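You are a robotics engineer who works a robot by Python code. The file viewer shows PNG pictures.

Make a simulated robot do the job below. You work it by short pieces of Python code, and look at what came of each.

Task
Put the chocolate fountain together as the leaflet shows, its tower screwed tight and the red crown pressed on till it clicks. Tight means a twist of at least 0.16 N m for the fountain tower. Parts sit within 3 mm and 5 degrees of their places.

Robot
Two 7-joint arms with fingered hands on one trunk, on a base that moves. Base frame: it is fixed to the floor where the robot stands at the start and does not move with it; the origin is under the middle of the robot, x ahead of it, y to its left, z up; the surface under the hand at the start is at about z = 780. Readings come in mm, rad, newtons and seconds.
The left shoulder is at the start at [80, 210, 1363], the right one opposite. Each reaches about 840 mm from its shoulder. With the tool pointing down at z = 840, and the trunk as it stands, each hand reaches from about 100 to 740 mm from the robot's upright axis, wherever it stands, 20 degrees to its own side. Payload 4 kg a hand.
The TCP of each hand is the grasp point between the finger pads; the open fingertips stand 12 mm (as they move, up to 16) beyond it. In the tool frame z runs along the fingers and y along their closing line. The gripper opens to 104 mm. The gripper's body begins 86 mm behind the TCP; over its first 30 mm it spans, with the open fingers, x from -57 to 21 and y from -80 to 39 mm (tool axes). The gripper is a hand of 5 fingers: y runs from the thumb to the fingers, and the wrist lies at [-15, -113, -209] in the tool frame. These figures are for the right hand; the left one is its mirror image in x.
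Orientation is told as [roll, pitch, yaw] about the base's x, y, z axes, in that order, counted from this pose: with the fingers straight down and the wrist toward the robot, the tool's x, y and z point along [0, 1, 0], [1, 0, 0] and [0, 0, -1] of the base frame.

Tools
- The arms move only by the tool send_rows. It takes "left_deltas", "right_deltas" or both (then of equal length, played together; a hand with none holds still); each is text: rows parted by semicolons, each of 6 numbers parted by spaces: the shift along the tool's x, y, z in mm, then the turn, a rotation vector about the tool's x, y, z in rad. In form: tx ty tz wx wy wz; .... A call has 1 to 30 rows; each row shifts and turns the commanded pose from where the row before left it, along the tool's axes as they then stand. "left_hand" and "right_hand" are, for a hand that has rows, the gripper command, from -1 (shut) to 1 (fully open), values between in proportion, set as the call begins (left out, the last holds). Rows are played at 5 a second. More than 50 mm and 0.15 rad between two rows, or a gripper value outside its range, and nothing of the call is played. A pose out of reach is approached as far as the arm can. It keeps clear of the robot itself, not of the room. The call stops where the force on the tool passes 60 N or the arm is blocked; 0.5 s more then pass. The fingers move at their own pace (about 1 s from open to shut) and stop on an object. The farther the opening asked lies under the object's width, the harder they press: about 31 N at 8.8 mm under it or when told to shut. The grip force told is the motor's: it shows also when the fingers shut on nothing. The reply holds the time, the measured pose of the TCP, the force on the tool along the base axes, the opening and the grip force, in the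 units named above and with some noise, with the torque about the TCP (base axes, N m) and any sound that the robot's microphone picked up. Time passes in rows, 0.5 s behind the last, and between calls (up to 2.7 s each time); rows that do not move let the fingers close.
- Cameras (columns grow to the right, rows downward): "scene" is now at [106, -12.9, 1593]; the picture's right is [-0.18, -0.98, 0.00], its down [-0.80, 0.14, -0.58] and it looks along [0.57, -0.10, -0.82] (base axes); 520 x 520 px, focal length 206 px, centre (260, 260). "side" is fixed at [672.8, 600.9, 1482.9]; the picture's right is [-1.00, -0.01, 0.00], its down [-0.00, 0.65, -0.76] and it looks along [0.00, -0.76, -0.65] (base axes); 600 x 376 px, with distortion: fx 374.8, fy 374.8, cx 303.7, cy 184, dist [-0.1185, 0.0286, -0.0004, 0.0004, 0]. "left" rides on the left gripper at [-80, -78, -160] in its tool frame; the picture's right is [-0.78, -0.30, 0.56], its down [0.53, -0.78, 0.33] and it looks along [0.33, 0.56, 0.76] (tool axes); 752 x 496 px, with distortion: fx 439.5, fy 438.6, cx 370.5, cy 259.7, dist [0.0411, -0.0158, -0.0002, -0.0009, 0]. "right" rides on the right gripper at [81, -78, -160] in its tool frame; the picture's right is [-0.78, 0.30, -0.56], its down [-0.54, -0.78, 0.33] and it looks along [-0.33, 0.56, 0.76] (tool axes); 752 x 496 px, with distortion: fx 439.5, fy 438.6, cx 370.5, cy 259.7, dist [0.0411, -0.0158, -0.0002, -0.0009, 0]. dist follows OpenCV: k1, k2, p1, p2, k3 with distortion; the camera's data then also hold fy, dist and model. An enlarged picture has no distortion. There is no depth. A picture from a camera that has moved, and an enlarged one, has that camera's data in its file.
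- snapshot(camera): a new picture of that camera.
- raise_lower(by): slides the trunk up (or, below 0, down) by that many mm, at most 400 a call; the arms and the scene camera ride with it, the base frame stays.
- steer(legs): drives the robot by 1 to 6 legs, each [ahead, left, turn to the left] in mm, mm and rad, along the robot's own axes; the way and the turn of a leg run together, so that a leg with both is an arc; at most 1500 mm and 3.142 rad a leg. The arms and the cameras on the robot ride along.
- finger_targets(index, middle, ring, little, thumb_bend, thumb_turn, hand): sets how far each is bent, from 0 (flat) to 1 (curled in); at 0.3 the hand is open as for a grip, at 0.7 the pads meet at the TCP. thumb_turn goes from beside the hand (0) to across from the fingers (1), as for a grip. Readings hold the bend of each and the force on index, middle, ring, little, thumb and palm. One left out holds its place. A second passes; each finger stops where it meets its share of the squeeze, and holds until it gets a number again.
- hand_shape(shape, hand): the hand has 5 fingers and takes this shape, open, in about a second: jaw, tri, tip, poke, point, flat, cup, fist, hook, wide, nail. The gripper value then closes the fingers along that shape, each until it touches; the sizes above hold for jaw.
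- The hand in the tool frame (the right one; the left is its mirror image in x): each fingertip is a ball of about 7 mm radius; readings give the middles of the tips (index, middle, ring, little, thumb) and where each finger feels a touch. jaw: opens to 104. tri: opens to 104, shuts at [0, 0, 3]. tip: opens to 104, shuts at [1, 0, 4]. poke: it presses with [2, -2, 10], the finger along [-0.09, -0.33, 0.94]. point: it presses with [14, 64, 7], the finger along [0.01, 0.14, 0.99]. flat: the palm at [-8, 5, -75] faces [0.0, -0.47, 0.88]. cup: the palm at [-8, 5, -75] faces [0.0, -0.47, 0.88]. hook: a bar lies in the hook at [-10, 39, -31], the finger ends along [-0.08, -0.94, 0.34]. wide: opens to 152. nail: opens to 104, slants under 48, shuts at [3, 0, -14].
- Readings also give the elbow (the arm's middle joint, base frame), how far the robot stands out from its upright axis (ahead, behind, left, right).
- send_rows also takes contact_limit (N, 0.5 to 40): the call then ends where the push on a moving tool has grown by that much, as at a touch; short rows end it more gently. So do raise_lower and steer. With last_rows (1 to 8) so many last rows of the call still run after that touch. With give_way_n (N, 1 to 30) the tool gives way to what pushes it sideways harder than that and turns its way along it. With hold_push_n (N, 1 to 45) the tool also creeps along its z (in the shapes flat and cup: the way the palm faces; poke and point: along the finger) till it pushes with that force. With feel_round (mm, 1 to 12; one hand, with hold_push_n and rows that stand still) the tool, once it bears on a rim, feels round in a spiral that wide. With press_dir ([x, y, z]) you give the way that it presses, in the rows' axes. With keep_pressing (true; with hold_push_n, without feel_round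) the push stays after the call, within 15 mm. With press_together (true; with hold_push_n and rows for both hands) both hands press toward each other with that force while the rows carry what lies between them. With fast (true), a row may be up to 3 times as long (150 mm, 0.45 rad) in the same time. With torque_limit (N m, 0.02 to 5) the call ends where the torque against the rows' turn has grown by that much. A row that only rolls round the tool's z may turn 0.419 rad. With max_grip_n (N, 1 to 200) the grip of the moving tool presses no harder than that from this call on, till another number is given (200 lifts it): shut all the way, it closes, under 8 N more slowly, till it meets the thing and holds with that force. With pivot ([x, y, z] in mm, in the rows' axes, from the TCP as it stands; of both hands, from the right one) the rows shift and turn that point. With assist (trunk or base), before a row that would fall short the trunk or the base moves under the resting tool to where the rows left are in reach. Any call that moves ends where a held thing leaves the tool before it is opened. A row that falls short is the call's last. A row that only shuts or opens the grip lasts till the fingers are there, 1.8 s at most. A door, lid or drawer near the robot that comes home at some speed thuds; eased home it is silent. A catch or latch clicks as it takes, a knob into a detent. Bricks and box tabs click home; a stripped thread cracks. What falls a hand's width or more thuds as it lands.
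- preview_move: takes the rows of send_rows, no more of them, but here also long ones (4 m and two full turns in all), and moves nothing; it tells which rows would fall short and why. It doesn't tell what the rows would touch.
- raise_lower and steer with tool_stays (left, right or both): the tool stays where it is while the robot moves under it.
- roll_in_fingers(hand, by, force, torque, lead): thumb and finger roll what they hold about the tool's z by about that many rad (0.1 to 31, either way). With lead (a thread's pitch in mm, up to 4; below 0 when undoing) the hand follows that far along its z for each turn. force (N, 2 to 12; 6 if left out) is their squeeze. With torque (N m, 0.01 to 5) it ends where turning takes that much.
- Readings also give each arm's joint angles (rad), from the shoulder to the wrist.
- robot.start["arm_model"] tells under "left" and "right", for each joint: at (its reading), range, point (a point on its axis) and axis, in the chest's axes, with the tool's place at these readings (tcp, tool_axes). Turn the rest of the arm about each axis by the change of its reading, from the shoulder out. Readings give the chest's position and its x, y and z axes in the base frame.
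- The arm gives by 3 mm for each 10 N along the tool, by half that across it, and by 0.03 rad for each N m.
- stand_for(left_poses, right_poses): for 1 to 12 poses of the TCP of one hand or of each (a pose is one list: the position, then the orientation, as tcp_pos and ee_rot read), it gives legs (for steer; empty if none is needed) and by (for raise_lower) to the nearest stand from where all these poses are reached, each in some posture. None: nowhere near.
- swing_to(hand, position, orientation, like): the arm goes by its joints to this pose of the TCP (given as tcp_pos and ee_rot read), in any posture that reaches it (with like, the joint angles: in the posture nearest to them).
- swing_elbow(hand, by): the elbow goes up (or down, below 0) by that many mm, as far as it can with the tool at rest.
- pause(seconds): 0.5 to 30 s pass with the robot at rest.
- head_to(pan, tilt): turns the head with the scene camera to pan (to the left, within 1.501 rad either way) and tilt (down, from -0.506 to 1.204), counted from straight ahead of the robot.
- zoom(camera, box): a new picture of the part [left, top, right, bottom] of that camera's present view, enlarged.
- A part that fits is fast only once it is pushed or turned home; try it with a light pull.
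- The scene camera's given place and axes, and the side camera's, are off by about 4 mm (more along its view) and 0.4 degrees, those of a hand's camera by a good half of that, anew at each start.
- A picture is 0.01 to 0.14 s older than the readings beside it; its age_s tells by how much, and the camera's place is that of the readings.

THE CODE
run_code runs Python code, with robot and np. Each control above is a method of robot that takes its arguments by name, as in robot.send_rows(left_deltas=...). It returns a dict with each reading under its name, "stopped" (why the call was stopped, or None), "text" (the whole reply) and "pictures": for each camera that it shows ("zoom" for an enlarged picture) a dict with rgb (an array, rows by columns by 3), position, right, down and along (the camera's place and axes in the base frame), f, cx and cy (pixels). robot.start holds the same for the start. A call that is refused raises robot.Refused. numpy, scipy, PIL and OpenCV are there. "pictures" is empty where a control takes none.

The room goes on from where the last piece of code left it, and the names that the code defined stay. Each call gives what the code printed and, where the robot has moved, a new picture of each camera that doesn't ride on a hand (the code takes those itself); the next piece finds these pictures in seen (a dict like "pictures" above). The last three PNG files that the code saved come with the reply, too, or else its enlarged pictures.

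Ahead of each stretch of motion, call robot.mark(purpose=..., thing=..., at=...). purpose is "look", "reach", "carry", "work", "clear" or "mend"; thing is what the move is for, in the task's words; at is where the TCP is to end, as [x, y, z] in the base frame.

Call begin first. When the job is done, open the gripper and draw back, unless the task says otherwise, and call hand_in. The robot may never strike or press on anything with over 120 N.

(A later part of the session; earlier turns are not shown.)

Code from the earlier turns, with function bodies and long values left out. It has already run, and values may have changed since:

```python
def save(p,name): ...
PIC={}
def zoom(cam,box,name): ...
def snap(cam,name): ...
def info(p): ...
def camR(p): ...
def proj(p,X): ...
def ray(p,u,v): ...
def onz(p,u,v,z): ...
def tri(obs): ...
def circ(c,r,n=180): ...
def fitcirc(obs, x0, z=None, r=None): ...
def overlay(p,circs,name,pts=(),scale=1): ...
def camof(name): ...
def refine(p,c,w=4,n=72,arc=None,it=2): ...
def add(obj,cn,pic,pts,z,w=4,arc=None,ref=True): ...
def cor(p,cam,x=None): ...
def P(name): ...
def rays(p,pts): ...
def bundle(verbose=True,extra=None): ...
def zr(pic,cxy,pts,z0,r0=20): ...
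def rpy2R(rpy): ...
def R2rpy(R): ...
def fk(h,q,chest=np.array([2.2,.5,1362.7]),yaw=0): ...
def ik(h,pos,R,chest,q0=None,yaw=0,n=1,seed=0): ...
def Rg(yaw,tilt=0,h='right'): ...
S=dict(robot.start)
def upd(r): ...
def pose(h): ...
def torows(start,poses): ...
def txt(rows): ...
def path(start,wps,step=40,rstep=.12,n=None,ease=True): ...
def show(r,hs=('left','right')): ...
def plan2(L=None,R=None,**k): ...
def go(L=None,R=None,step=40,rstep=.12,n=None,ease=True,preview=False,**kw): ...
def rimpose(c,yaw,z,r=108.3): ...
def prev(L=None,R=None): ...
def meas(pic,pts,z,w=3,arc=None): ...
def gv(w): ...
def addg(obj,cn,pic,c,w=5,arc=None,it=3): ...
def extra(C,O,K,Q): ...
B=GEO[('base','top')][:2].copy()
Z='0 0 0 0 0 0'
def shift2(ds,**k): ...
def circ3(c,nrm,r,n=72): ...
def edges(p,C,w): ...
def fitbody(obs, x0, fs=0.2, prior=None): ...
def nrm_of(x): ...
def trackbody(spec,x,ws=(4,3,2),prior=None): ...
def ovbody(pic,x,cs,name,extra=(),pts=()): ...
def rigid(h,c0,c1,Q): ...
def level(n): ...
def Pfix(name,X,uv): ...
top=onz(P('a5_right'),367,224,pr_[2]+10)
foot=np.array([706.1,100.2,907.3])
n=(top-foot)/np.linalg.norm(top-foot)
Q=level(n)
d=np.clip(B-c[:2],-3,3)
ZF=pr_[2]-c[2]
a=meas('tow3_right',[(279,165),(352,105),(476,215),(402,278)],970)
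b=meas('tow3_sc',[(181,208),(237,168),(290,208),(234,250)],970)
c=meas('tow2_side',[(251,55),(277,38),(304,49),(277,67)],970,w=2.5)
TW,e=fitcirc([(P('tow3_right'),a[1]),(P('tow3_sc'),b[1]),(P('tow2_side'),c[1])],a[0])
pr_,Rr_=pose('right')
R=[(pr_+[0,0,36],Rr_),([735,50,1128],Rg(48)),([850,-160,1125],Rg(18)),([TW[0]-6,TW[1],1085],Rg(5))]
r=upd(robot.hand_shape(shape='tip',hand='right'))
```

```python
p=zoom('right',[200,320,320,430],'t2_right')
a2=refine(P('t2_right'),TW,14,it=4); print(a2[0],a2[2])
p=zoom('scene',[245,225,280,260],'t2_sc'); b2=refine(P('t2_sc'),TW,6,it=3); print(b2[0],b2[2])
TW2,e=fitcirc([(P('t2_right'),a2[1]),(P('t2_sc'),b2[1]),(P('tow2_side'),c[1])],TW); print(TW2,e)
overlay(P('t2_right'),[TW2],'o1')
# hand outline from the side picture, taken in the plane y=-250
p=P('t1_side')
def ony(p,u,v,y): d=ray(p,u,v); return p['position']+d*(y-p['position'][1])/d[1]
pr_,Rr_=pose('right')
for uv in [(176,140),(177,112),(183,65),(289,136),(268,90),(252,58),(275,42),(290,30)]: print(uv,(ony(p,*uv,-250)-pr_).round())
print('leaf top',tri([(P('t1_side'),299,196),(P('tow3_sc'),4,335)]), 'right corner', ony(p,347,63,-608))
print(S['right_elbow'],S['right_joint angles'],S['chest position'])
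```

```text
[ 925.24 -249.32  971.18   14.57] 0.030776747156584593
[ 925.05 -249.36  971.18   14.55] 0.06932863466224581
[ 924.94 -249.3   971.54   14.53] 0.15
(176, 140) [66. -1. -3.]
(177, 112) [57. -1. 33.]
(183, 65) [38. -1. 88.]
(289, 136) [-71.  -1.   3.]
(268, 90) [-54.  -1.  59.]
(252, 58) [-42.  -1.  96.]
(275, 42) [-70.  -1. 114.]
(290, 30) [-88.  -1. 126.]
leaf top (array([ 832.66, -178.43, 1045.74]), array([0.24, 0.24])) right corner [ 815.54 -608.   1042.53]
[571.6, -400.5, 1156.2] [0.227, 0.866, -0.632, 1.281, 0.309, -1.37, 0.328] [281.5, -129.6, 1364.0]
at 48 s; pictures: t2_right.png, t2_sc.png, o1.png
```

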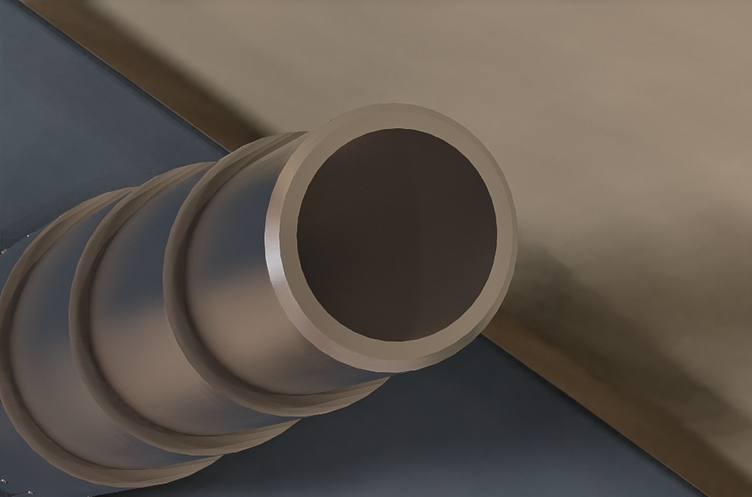

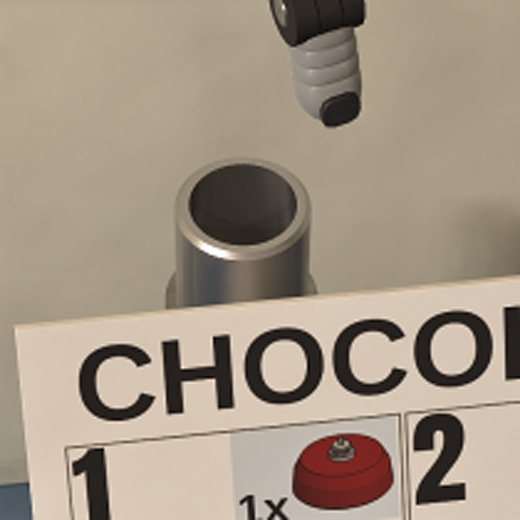

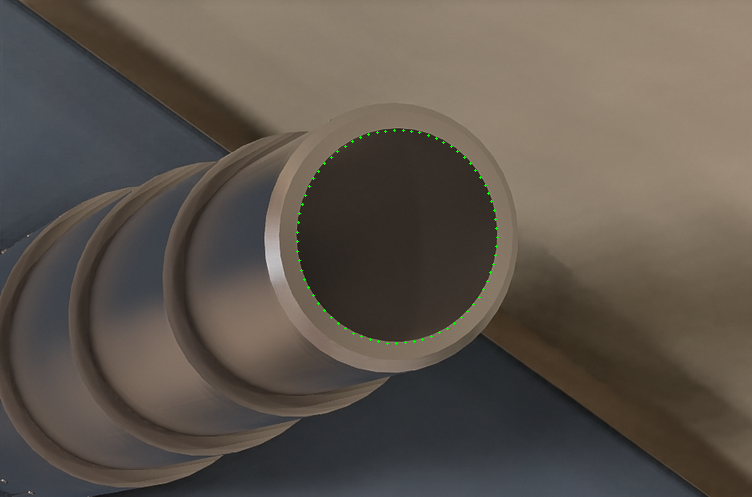

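```python
Rt=Rg(5); g=np.array([925.0,-249.3,962.])
r=go(R=[(g+[-2,0,60],Rt),(g+[0,0,22],Rt),(g,Rt)],step=16,right_hand=gv(56)); print(r['right_fingertips'])
p=zoom('right',[250,200,500,460],'t3_right'); p=zoom('side',[170,60,290,190],'t3_side')
pr_,Rr_=pose('right'); a3=refine(P('t3_right'),TW2,10,it=4); print(a3[0],a3[2],Rr_.T@(a3[0][:3]-pr_))
```

```text
t 52.2 stopped: None
  right [923.0, -247.7, 961.9] [-0.1 -0.1  4.9] F [-0.1, -0.1, 0.3] T [0.01, 0.03, -0.01] w 56.9 g 0.0 [0.0, 0.0, 0.0, 0.0, 0.1, 0.0]
  | right joints allow a turn about the tool's z of: [1.396, -1.396]
[[-0.5, 34.7, 4.5], [-8.4, -4.3, -47.0], [-24.6, -6.9, -54.8], [-37.2, -7.7, -61.6], [0.2, -35.8, 2.9]]
[ 925.55 -248.85  971.54   15.95] 0.11195311548789694 [-1.38  2.46 -9.63]
at 52 s; pictures: scene, side, t3_right.png, t3_side.png
```

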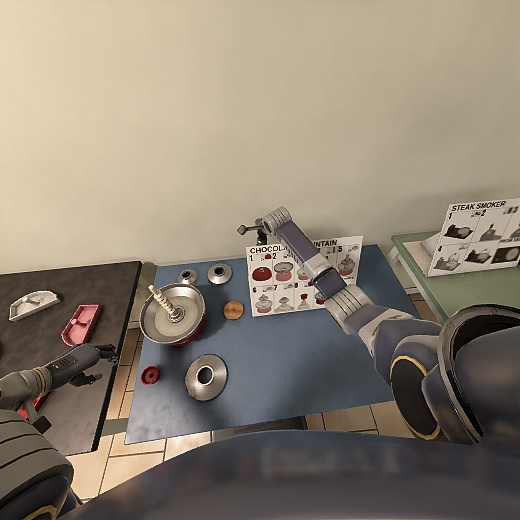

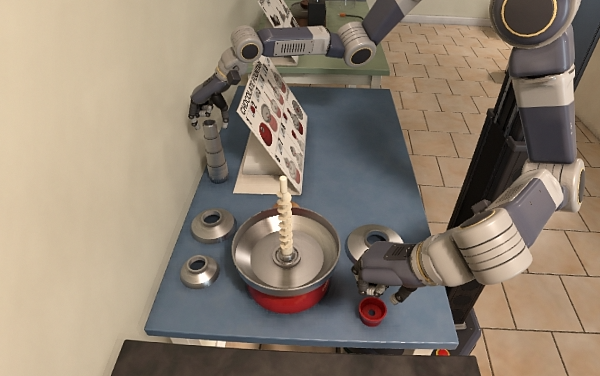

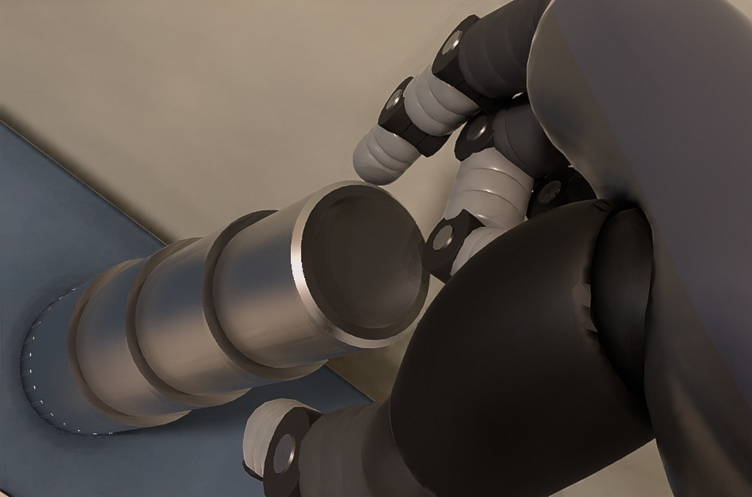

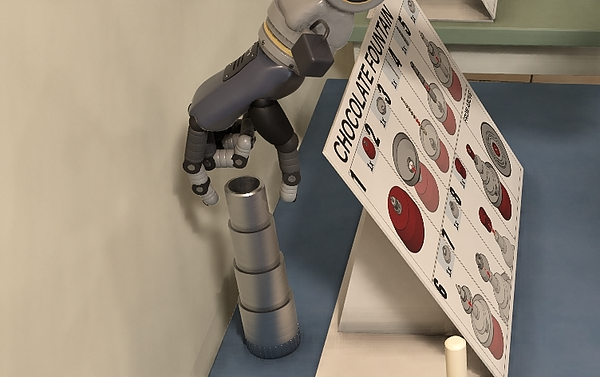

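```python
robot.mark(purpose="carry",thing="fountain tower",at=[*B,1062])
pr_,Rr_=pose('right'); d=Rr_.T@np.array([2.2,-1.4,0])
r=upd(robot.send_rows(right_deltas=txt([np.r_[d,0,0,0]]+[np.zeros(6)]*5),right_hand=-1)); show(r,['right']); print(r['right_fingertips'])
GT=pose('right')
p=zoom('right',[250,200,500,460],'t4_right')
if r['right_grip_width']>28 and r['right_grasp_force']>12:
    pr_,Rr_=pose('right'); r=go(R=[(pr_+[0,0,30],Rr_)],n=3,ease=False)
    p=zoom('right',[250,200,500,460],'t5_right'); p=zoom('side',[170,60,290,190],'t5_side')
```

```text
t 53.9 stopped: None
  right [926.1, -249.9, 961.4] [-0.1 -0.3  4.8] F [0.2, 0.1, -0.6] T [0.02, 0.05, -0.04] w 26.3 g 31.0 [29.3, 0.0, 0.0, 0.0, 29.0, 0.0]
  | left_mean force: [-0.1, 0.17, 0.01]
  | right_mean force: [0.3, -0.03, 0.11]
  | right joints allow a turn about the tool's z of: [1.396, -1.222]
[[2.0, 20.8, 4.1], [-8.7, -3.1, -51.0], [-25.6, -7.0, -58.1], [-35.4, -8.2, -65.7], [-4.5, -22.2, 2.2]]
at 54 s; pictures: scene, side, t4_right.png
```

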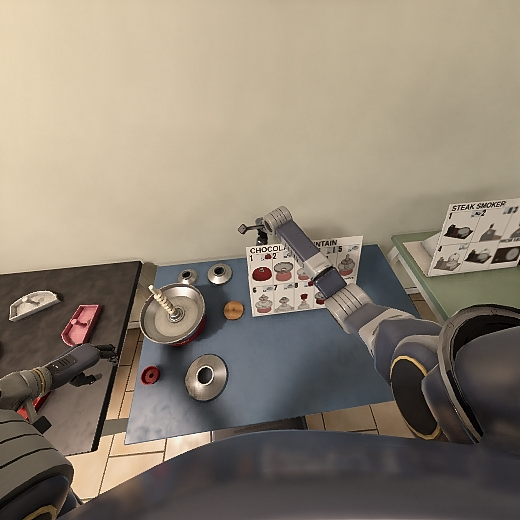

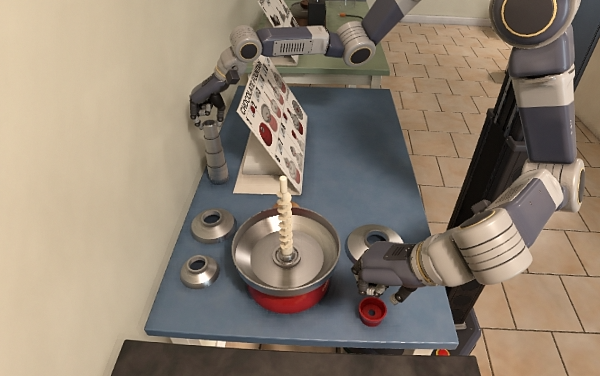

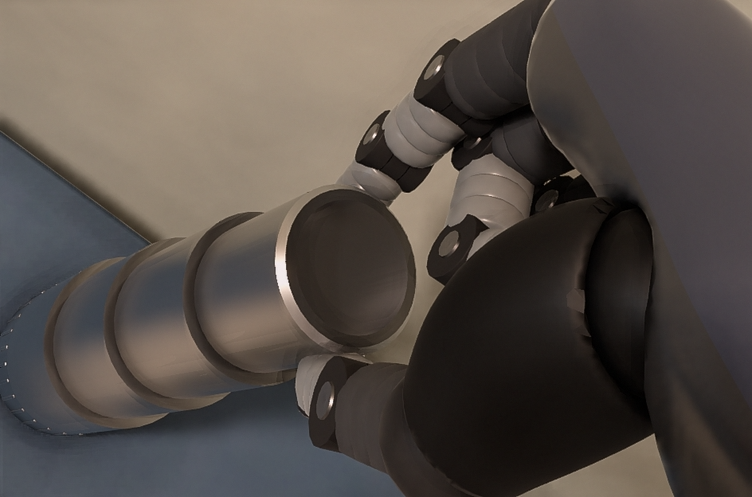

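```python
pr_,Rr_=pose('right'); a4=refine(P('t4_right'),[*TW2[:3],14.5],5,it=3); print(a4[0],a4[2],Rr_.T@(a4[0][:3]-pr_))
r=go(R=[(pr_+[-1,0,30],Rr_)],n=4); print(r['right_fingertips'])
p=zoom('right',[200,200,500,460],'t5_right'); p=zoom('side',[170,60,290,190],'t5_side')
```

```text
[ 924.98 -248.51  971.54   14.66] 0.11298125193816787 [  1.47  -0.95 -10.14]
t 55.2 stopped: None
  right [925.7, -250.4, 991.7] [-0.1 -0.2  4.8] F [0.2, -0.5, -2.6] T [0.02, 0.0, -0.01] w 25.0 g 31.0 [28.7, 0.1, 0.0, 0.1, 28.5, 0.0]
  | right joints allow a turn about the tool's z of: [1.571, -1.396]
[[0.9, 21.1, 4.0], [-9.3, -2.7, -59.3], [-24.6, -5.3, -64.5], [-37.3, -4.2, -71.5], [0.9, -21.6, 2.8]]
at 55 s; pictures: scene, side, t5_right.png, t5_side.png
```

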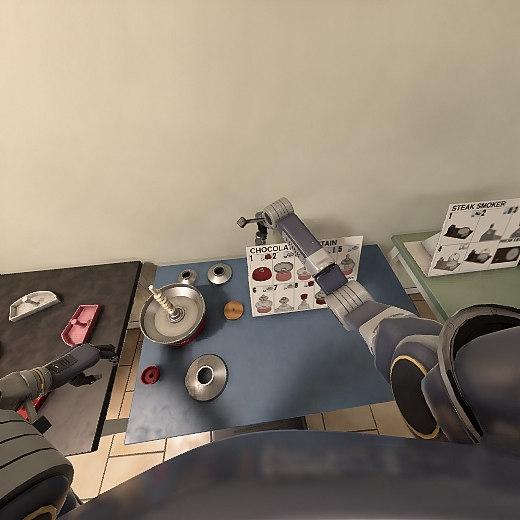

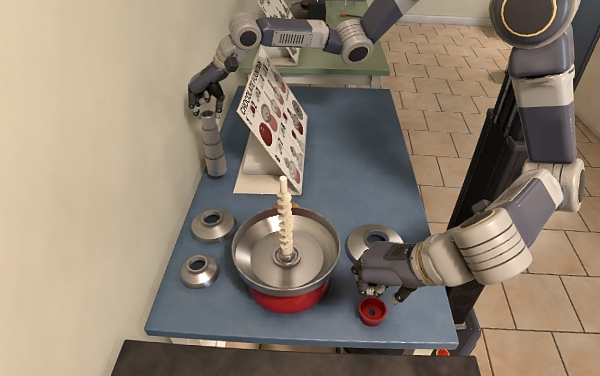

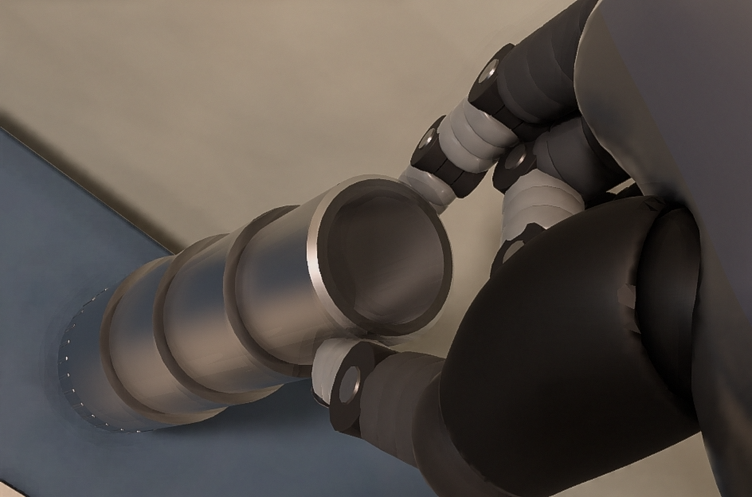

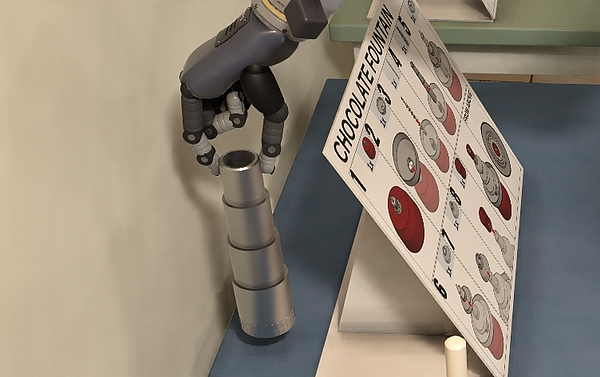

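```python
R=[([920,-228,1075],Rg(8)),([885,-120,1200],Rg(22)),([790,20,1277],Rg(42)),([*B,1277],Rg(50))]
go(R=R,preview=True,step=27)
r=go(R=R,step=27); print(r['right_fingertips'],r['right_joint angles'],r['chest position'])
p=snap('right','t6_right'); p=zoom('side',[235,50,335,270],'t6_side'); p=zoom('scene',[95,215,205,325],'t6_sc')
```

```text
every row is in reach
right fingertips at the last pose, as now bent (base frame): [[722.0, 121.0, 1271.0], [714.0, 97.0, 1334.0], [724.0, 85.0, 1340.0], [734.0, 78.0, 1346.0], [694.0, 89.0, 1272.0]]
t 60.3 stopped: None
  right [709.7, 104.6, 1276.6] [-0.5  0.1 50. ] F [-0.3, -0.4, -2.3] T [-0.01, 0.02, 0.0] w 24.9 g 32.0 [27.0, 0.0, 0.0, 0.1, 27.2, 0.1]
  | right joints allow a turn about the tool's z of: [1.396, -1.571]
[[-0.4, 20.5, 3.9], [-9.3, -2.7, -59.3], [-24.8, -4.2, -64.9], [-37.3, -4.2, -71.5], [-1.3, -22.2, 3.1]] [-0.501, 1.349, -0.67, 1.236, 0.616, -1.693, 0.377] [281.8, -127.8, 1363.8]
at 60 s; pictures: scene, side, t6_right.png, t6_side.png, t6_sc.png
```

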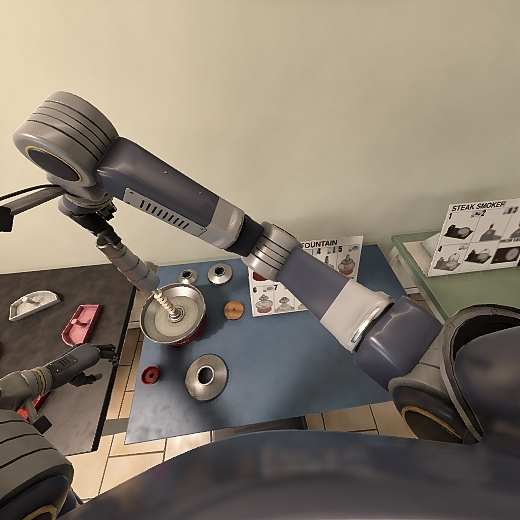

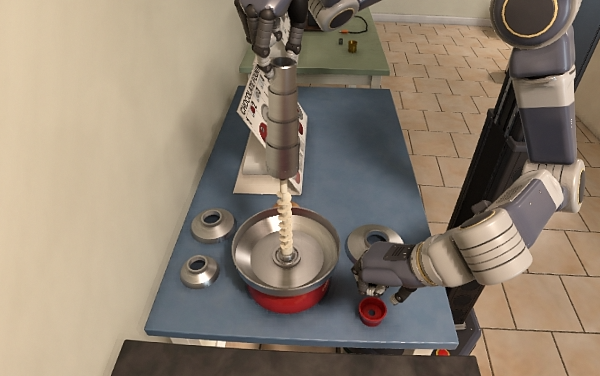

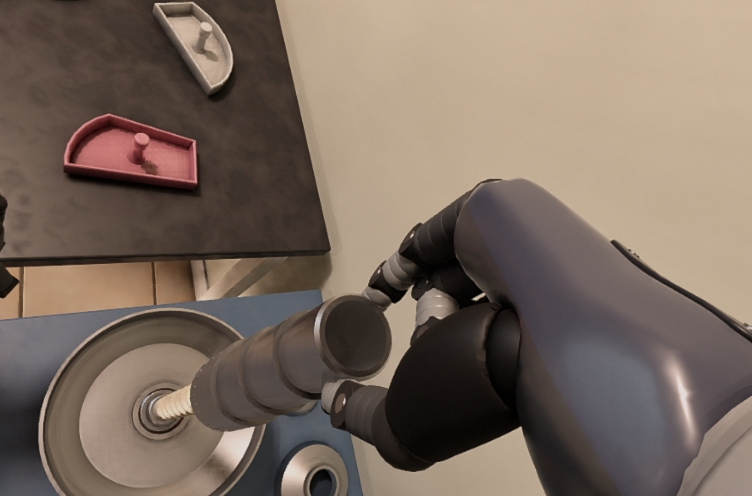

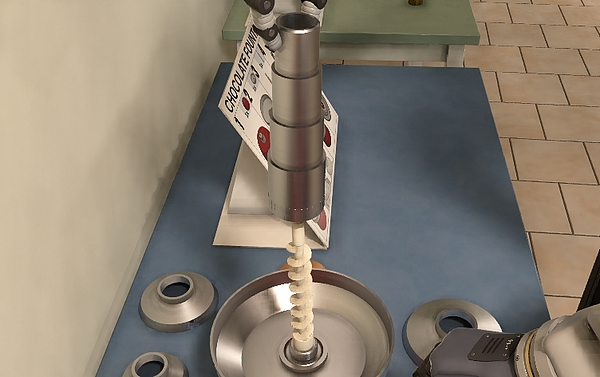

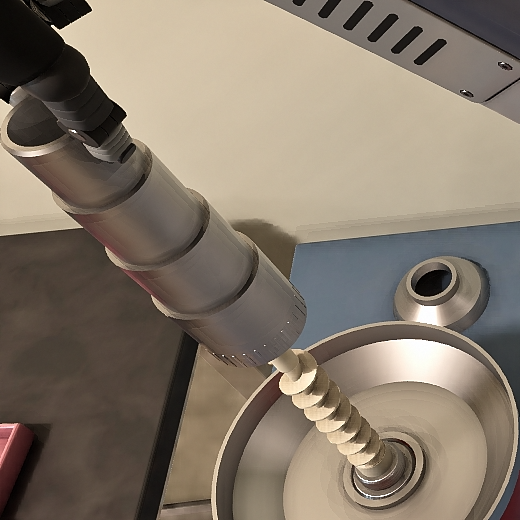

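```python
p=zoom('side',[255,135,315,205],'t7_side'); p=zoom('scene',[125,255,175,305],'t7_sc'); p=zoom('right',[175,280,405,440],'t7_right')
print('aug top',onz(P('a8_side'),278,57,1078))
```

```text
aug top [ 709.64  106.49 1078.  ]
at 60 s; pictures: t7_side.png, t7_sc.png, t7_right.png
```

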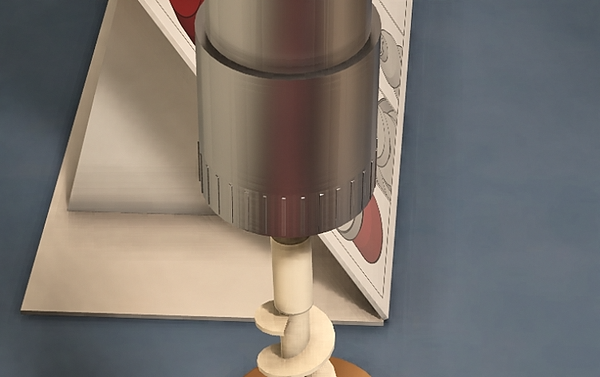

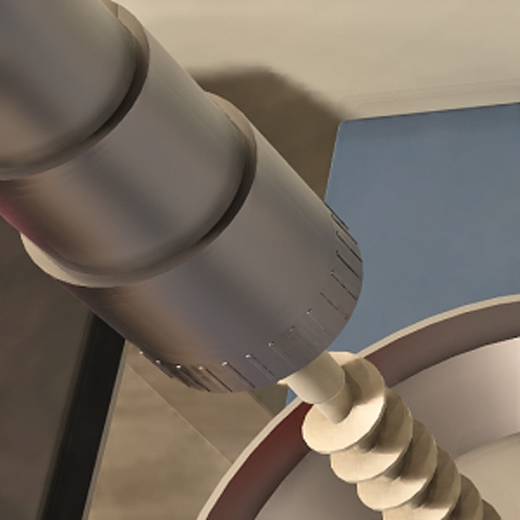

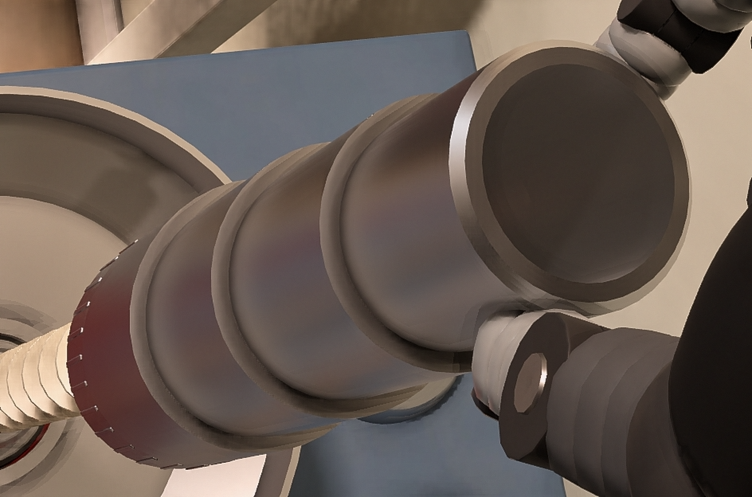

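```python
cb,e=fitcirc([(P('t7_side'),[(203,195),(225,222),(285,238),(345,224),(372,195)]),(P('t7_sc'),[(175,378),(232,393),(300,370),(350,315),(363,270)]),(P('t7_right'),[(68,340),(80,410),(130,460),(100,270)])],[*B,1094,27.5]); print('bottom',cb,e)
ct,e=fitcirc([(P('t7_right'),[(482,150),(560,58),(675,185),(590,283)]),(P('t6_side'),[(278,21),(298,13),(316,21),(297,29)])],[*B,1286,14.5],r=14.55); print('top',ct,e)
cs1,e=fitcirc([(P('t7_side'),[(196,38),(230,70),(288,80),(345,70),(381,35)]),(P('t7_sc'),[(75,287),(150,280),(230,225),(257,160)])],[*B,1154,27.5]); print('step1',cs1,e)
print('auger neck',fitcirc([(P('t7_side'),[(274,306),(293,315),(312,306)]),(P('t7_sc'),[(312,402),(330,400),(345,380)])],[*B,1048,6.6],r=6.6))
```

```text
bottom [ 709.68  103.14 1094.06   27.06] 0.34
top [ 702.13  109.15 1285.13   14.55] 0.81
step1 [ 707.1   105.34 1154.46   27.55] 0.2
auger neck (array([ 710.  ,  105.53, 1046.14,    6.6 ]), 0.28)
at 60 s; pictures: none, as the robot has not moved
```

```python
def tool_of(p):
    # tool pose from the right camera's raw pose
    return None
def intool(pic,X,h='right'):
    p=PIC[pic]; p0=robot.start['pictures'][h]; t0=np.array(robot.start[h+'_tcp_pos']); R_0=rpy2R(robot.start[h+'_ee_rot'])
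    c=camR(p)@(np.array(X)-p['position']); W=p0['position']+camR(p0).T@c; return R_0.T@(W-t0)
for pic,pts,z in (('t4_right',[(298,265),(350,199),(407,280),(362,334)],971),('t5_right',[(326,255),(380,190),(445,265),(393,323)],1001),('t7_right',[(482,150),(560,58),(675,185),(590,283)],1286)):
    c,_=fitcirc([(P(pic),pts)],[*onz(P(pic),*pts[0],z)[:2],z,14.55],r=14.55); c2,pp,sd=refine(P(pic),c,3); c,_=fitcirc([(P(pic),pp)],c,r=14.55); print(pic,c,intool(pic,c[:3]),_)
p=zoom('side',[255,35,315,95],'t8_side'); p=zoom('scene',[88,222,135,265],'t8_sc')
```

```text
t4_right [ 924.48 -248.04  972.53   14.55] [  2.74  -0.2  -12.13] 0.07
t5_right [ 922.83 -242.5  1002.34   14.55] [  7.13  -0.38 -13.41] 0.08
t7_right [ 699.48  108.74 1288.9    14.55] [  8.23  -1.98 -16.18] 0.08
at 60 s; pictures: t8_side.png, t8_sc.png
```

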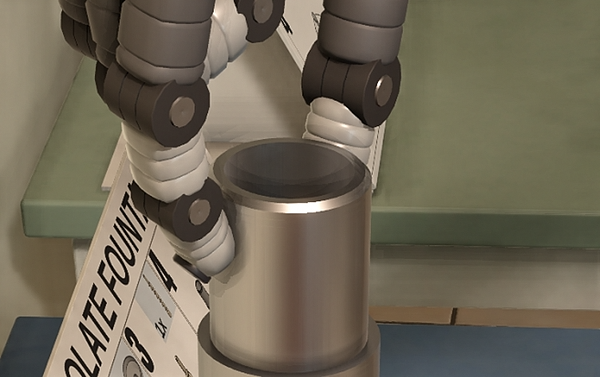

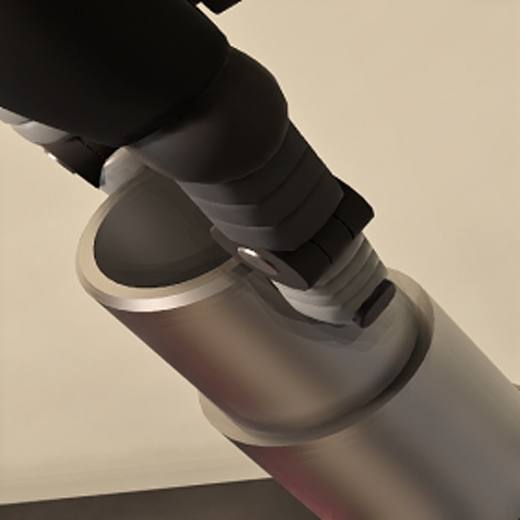

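```python
ct,e=fitcirc([(P('t7_right'),[(482,150),(560,58),(675,185),(590,283)]),(P('t8_side'),[(231,170),(293,142),(354,170),(293,197)]),(P('t8_sc'),[(95,245),(112,205),(110,278),(150,289),(200,276)])],[*B,1286,14.5],r=14.55); print('top',ct,e)
n=ct[:3]-cb[:3]; n/=np.linalg.norm(n); print(np.degrees(n[:2])); Q=level(n)
AX=np.array([709.9,105.5])
r=go(R=[rigid('right',cb[:3],np.array([*AX,1060]),Q)],n=6); print(r['right_fingertips'])
p=zoom('side',[255,150,315,220],'t9_side'); p=zoom('scene',[130,262,180,312],'t9_sc'); p=zoom('right',[175,280,405,440],'t9_right')
```

```text
top [ 702.14  108.67 1284.89   14.55] 0.68
[-2.26  1.66]
t 61.8 stopped: None
  right [716.7, 104.0, 1241.5] [ 2.4  0.3 50.2] F [-0.2, 0.5, -2.4] T [0.0, -0.01, 0.03] w 24.9 g 31.0 [27.0, 0.0, 0.0, 0.1, 27.0, 0.0]
  | right joints allow a turn about the tool's z of: [1.745, -1.571]
[[-0.4, 20.5, 3.9], [-9.3, -2.7, -59.3], [-24.8, -4.2, -64.9], [-37.3, -4.2, -71.5], [1.5, -21.3, 2.6]]
at 62 s; pictures: scene, side, t9_side.png, t9_sc.png, t9_right.png
```

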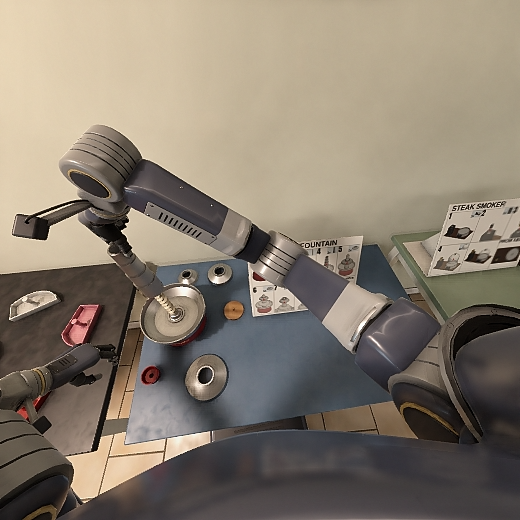

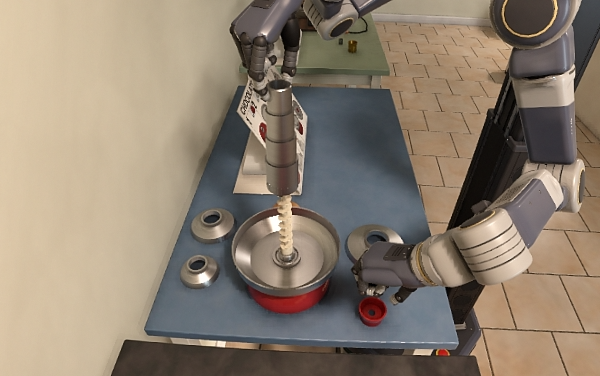

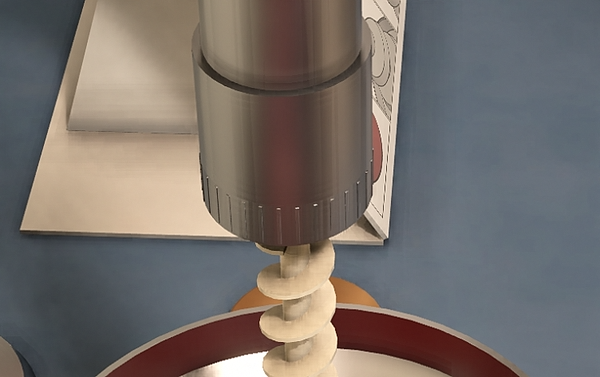

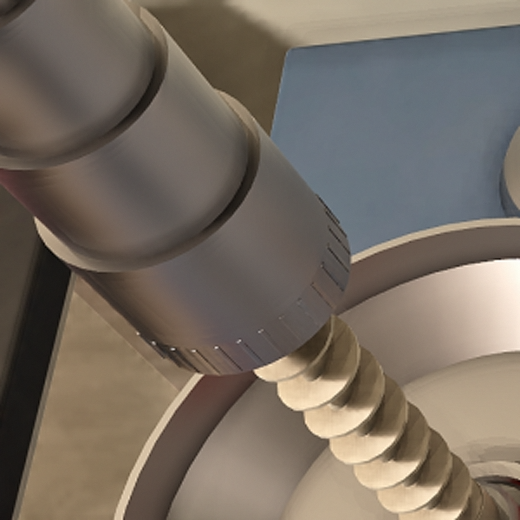

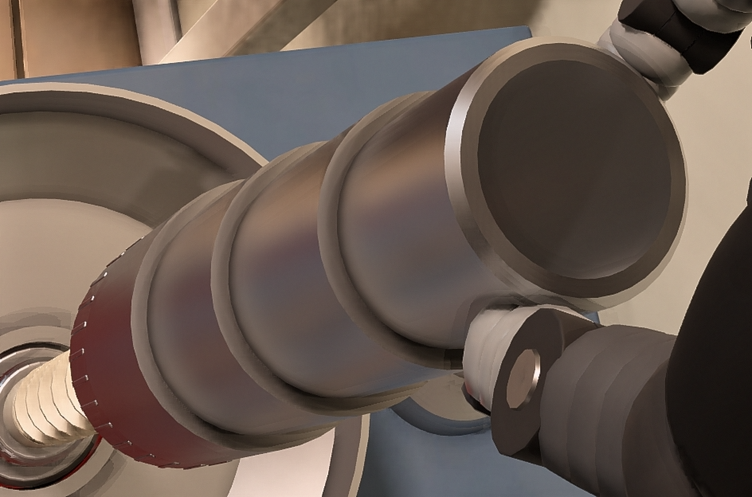

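```python
cb,e=fitcirc([(P('t9_side'),[(204,200),(228,230),(285,246),(345,231),(372,195)]),(P('t9_sc'),[(165,360),(222,376),(290,352),(340,297),(352,260)])],[*B,1060,27.5],r=27.3); print('bottom',cb,e)
cs1,e=fitcirc([(P('t9_side'),[(193,55),(225,88),(282,98),(340,86),(372,45)]),(P('t9_sc'),[(85,272),(155,262),(230,208),(260,150)])],[*B,1120,27.5],r=27.5); print('step1',cs1,e)
p=zoom('side',[255,50,315,110],'t10_side'); p=zoom('scene',[98,232,145,275],'t10_sc')
pr_,Rr_=pose('right')
ct,e=fitcirc([(P('t9_right'),[(478,148),(560,54),(672,180),(588,279)])],[*B,1250,14.5],z=cb[2]+192); print('top',ct,e)
```

```text
bottom [ 710.78  105.84 1060.24   27.3 ] 0.34
step1 [ 710.6   107.38 1120.5    27.5 ] 0.62
top [ 707.91  106.79 1252.24   14.63] 0.13
at 62 s; pictures: t10_side.png, t10_sc.png
```

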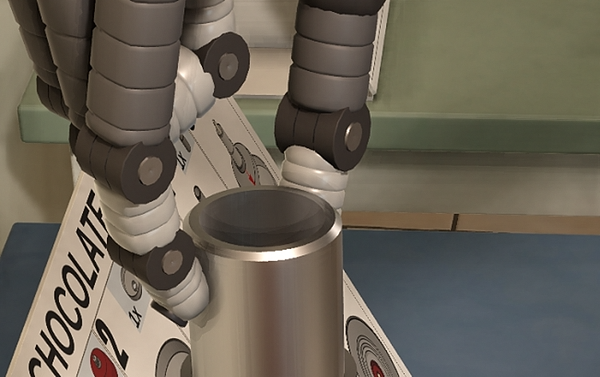

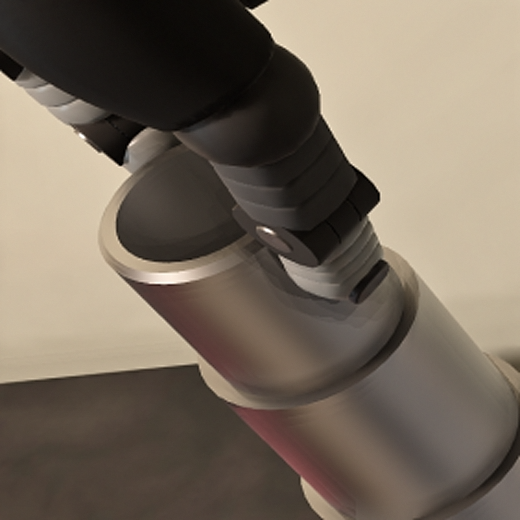

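```python
ct,e=fitcirc([(P('t10_side'),[(202,217),(266,188),(330,217),(266,247)]),(P('t10_sc'),[(117,225),(135,183),(132,253),(175,261),(225,248)])],[*B,1252,14.5],r=14.55); print('top',ct,e)
pr_,Rr_=pose('right'); ZT=pr_[2]-cb[2]
d=AX-(cb[:2]*.7+ct[:2]*.3); d2=B-(cb[:2]*.4+ct[:2]*.6); print(d,d2,ZT)
r=go(R=[(pr_+[d[0],d[1],-6],Rr_),(pr_+[d[0],d[1],-60],Rr_),(pr_+[d2[0],d2[1],-168],Rr_)],step=10,ease=False,contact_limit=3)
print('bottom z',S['right_tcp_pos'][2]-ZT)
p=zoom('side',[255,190,320,270],'t11_side'); p=zoom('scene',[145,280,195,330],'t11_sc'); p=zoom('left',[290,20,430,170],'t11_left')
```

```text
top [ 709.61  106.99 1250.37   14.55] 0.62
[-0.53 -0.69] [-0.38 -1.42] 181.2589779105174
t 69.0 stopped: None
  right [715.4, 102.1, 1071.7] [ 2.4  0.3 50.2] F [-0.6, 0.5, -1.4] T [-0.02, 0.01, 0.01] w 25.0 g 30.3 [28.1, 0.0, 0.0, 0.0, 27.8, 0.1]
  | right joints allow a turn about the tool's z of: [1.745, -1.571]
bottom z 890.4410220894827
at 69 s; pictures: scene, side, t11_side.png, t11_sc.png, t11_left.png
```

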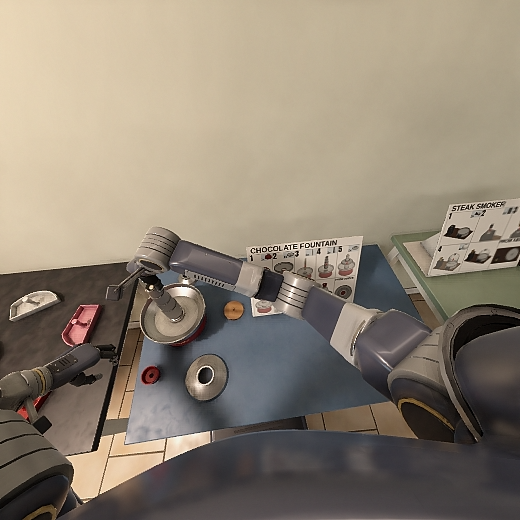

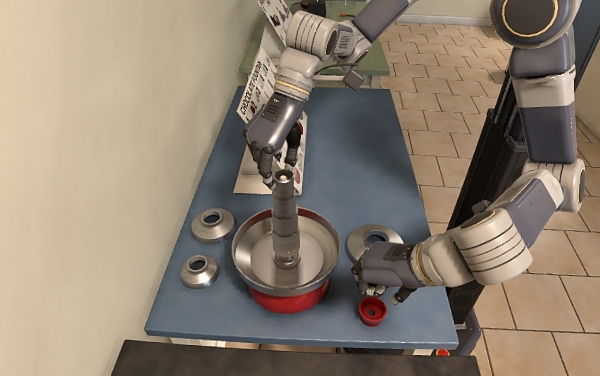

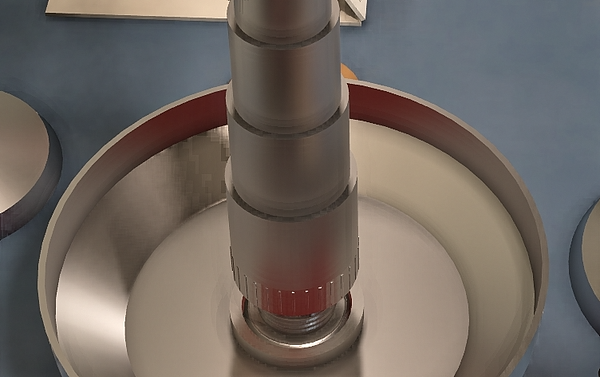

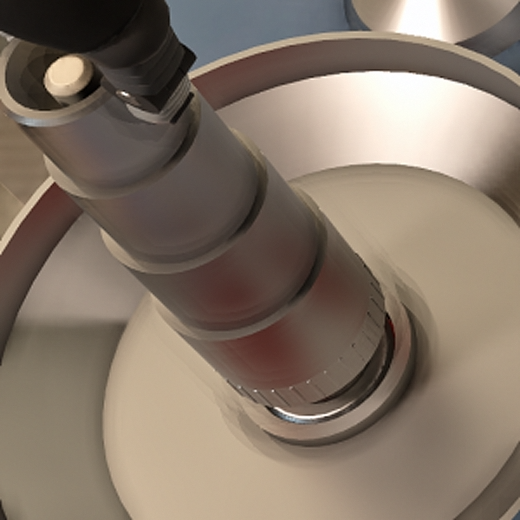

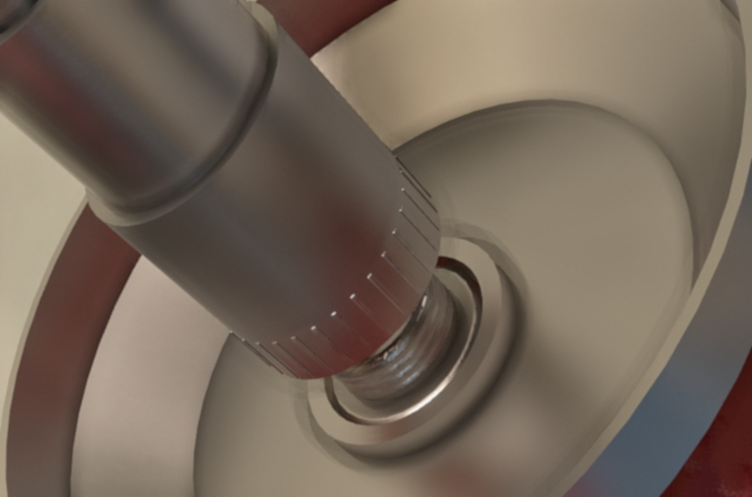

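```python
cb,e=fitcirc([(P('t11_side'),[(235,282),(255,308),(296,318),(338,307),(358,280)]),(P('t11_sc'),[(245,398),(295,406),(350,385),(385,335)])],[*B,890,27.5],r=27.3); print('bottom',cb,e)
pr_,Rr_=pose('right'); d=np.clip(B-cb[:2],-1,1)*.7
r=go(R=[(pr_+[d[0],d[1],-5],Rr_),(pr_+[d[0],d[1],-22],Rr_)],step=2.5,ease=False,contact_limit=5)
print('bottom z',S['right_tcp_pos'][2]-ZT)
p=zoom('side',[255,160,320,270],'t12_side'); p=zoom('scene',[145,280,195,330],'t12_sc'); p=zoom('left',[290,20,430,170],'t12_left')
```

```text
bottom [709.49 103.75 890.05  27.3 ] 0.54
t 71.6 stopped: stopped in row 9 (right hand): the force on the tool changed by as much as was asked; the commanded pose now lies on the row's line, as far along as the tool got
  right [716.5, 101.0, 1053.9] [ 2.4  0.3 50.2] F [0.5, -1.1, -0.1] T [0.01, -0.01, 0.0] w 25.0 g 30.8 [28.2, 0.0, 0.0, 0.0, 28.5, 0.0]
  | right joints allow a turn about the tool's z of: [1.745, -1.396]
  | stopped in row 9 (right hand): the force on the tool changed by as much as was asked; the commanded pose now lies on the row's line, as far along as the tool got
bottom z 872.6410220894827
at 72 s; pictures: scene, side, t12_side.png, t12_sc.png, t12_left.png
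```

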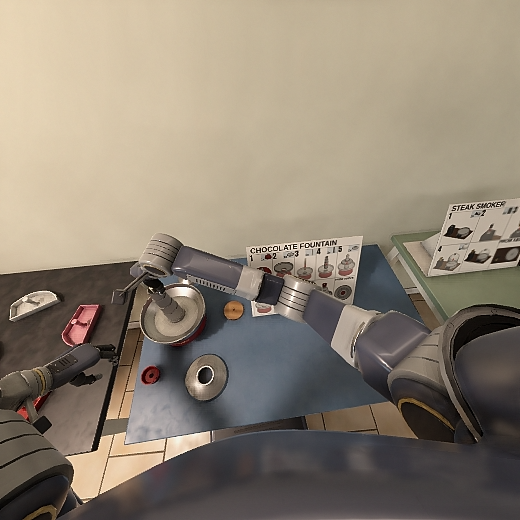

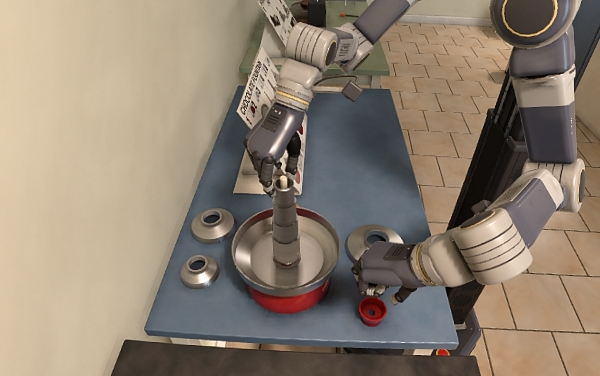

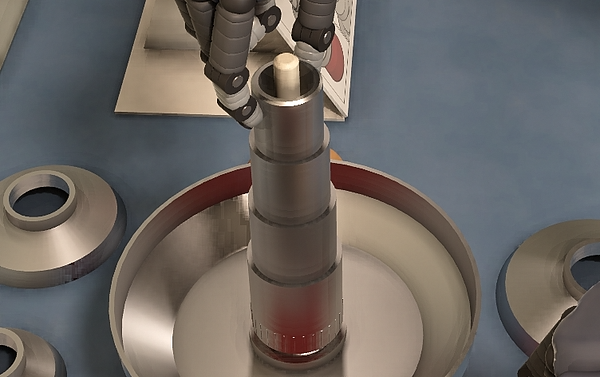

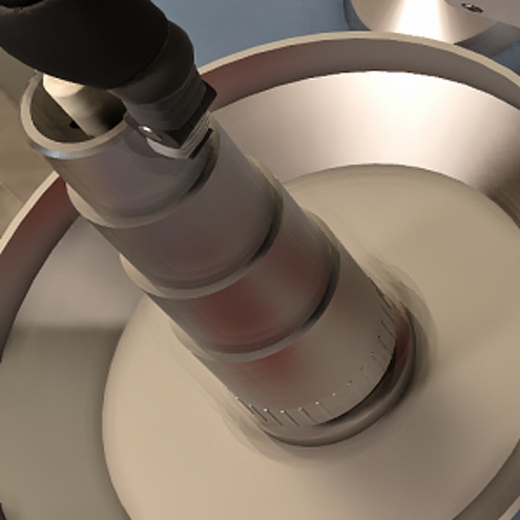

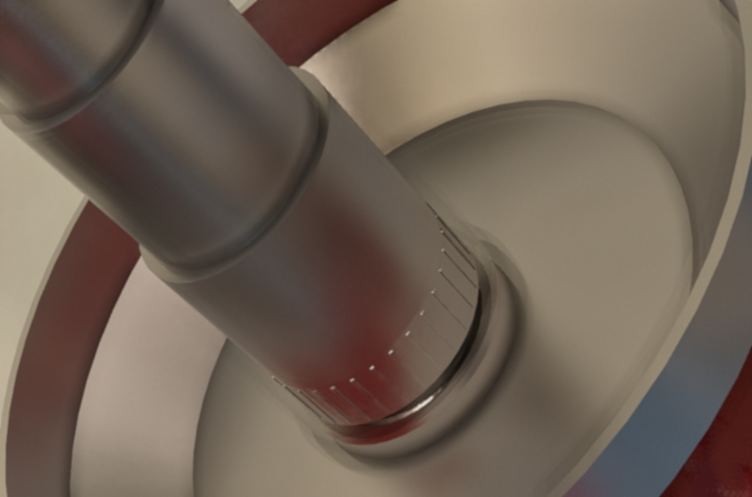

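```python
robot.mark(purpose="work",thing="fountain tower",at=[*B,1050])
pr_,Rr_=pose('right'); rows=torows((pr_,Rr_),[(pr_,Rr_),(pr_,Rr_)]+path((pr_,Rr_),[([*B,1053.5],Rg(50))],n=2))
r=upd(robot.send_rows(right_deltas=txt(rows),right_hand=gv(50))); show(r,['right']); print(r['right_fingertips'])
p=zoom('side',[255,160,320,270],'t13_side'); p=zoom('right',[175,260,425,440],'t13_right'); p=zoom('left',[290,20,430,170],'t13_left')
def towerz(pic):
    p=P(pic); best=None
    c,pp,sd=refine(p,[*B,1064.5,14.55],5,it=3); return c,sd
print(towerz('t13_side'),towerz('t13_right'))
```

```text
t 73.7 stopped: None
  right [708.3, 108.6, 1053.7] [ 0.1 -0.1 50.1] F [0.2, -0.5, 0.5] T [-0.03, -0.03, 0.02] w 50.7 g 0.2 [0.0, 0.0, 0.0, 0.0, 0.0, 0.0]
  | right joints allow a turn about the tool's z of: [1.745, -1.571]
[[-0.1, 32.1, 4.5], [-9.5, -4.1, -47.5], [-24.0, -7.4, -54.8], [-36.5, -9.0, -62.0], [-0.1, -33.4, 2.9]]
(array([ 709.39,  106.21, 1064.5 ,   14.49]), 0.07599622153821714) (array([ 709.05,  105.46, 1064.5 ,   14.54]), 0.0526173953859873)
at 74 s; pictures: scene, side, t13_side.png, t13_right.png, t13_left.png
```

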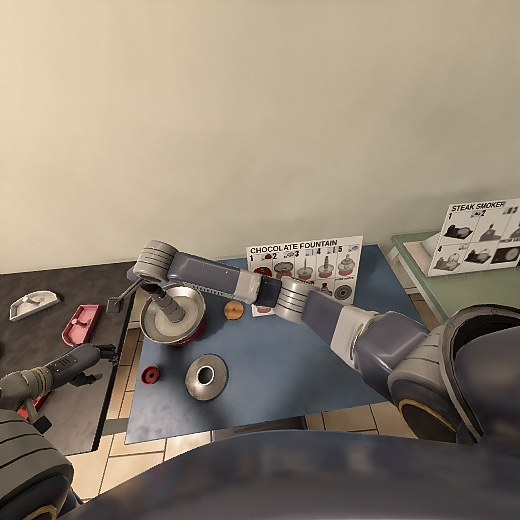

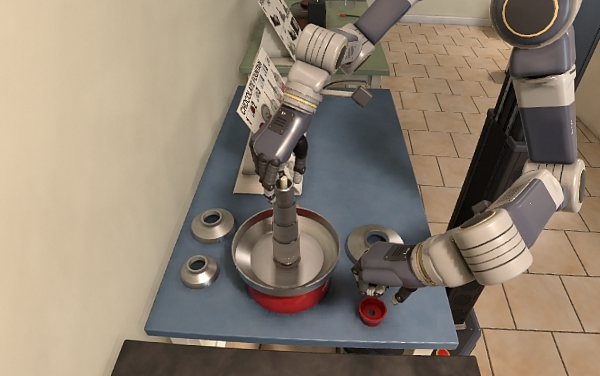

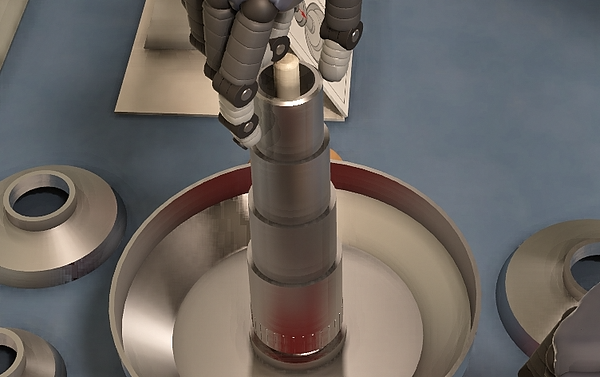

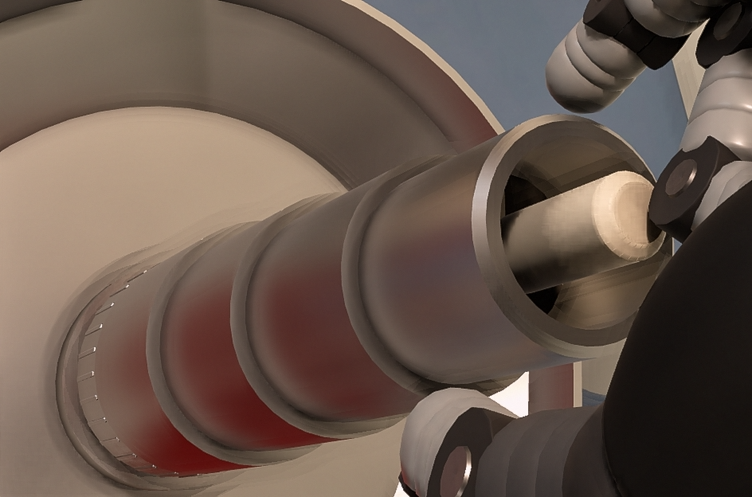

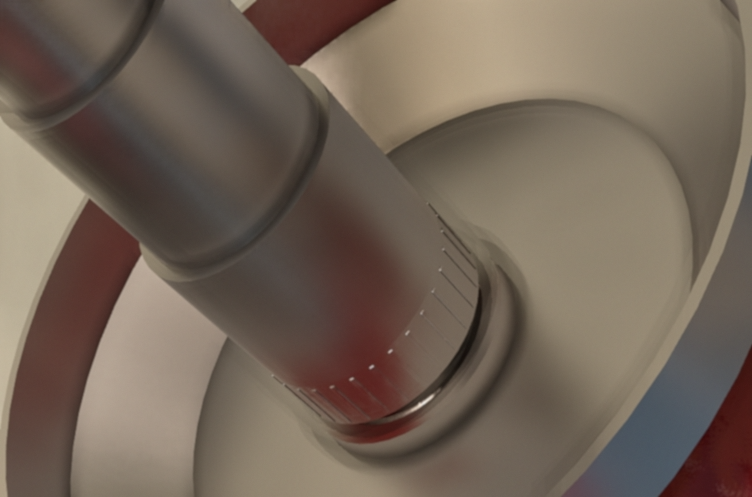

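```python
pr_,Rr_=pose('right'); d=Rr_.T@(np.array([709.4,105.4,1053.5])-pr_)
r=upd(robot.send_rows(right_deltas=txt([np.r_[d,0,0,0],np.zeros(6)]),right_hand=gv(42))); show(r,['right'])
p=zoom('scene',[150,300,210,360],'base0_sc')
if np.linalg.norm(np.array(r['right_tcp_pos'][:2])-[709.4,105.4])<1.8:
    r=upd(robot.roll_in_fingers(hand='right',by=6.3,force=8,torque=0.22,lead=2.5)); show(r,['right']); print(r['text'])
    p=zoom('side',[255,160,320,270],'t14_side'); p=zoom('right',[175,260,425,440],'t14_right'); p=zoom('left',[290,20,430,170],'t14_left')
```

```text
t 74.6 stopped: None
  right [710.6, 102.3, 1052.3] [ 0.2 -0.1 50.1] F [0.6, 1.0, 0.6] T [-0.01, 0.03, 0.05] w 42.8 g 0.1 [0.0, 0.0, 0.0, 0.0, 0.1, 0.1]
  | right joints allow a turn about the tool's z of: [1.745, -1.571]
at 75 s; pictures: scene, side, base0_sc.png
```

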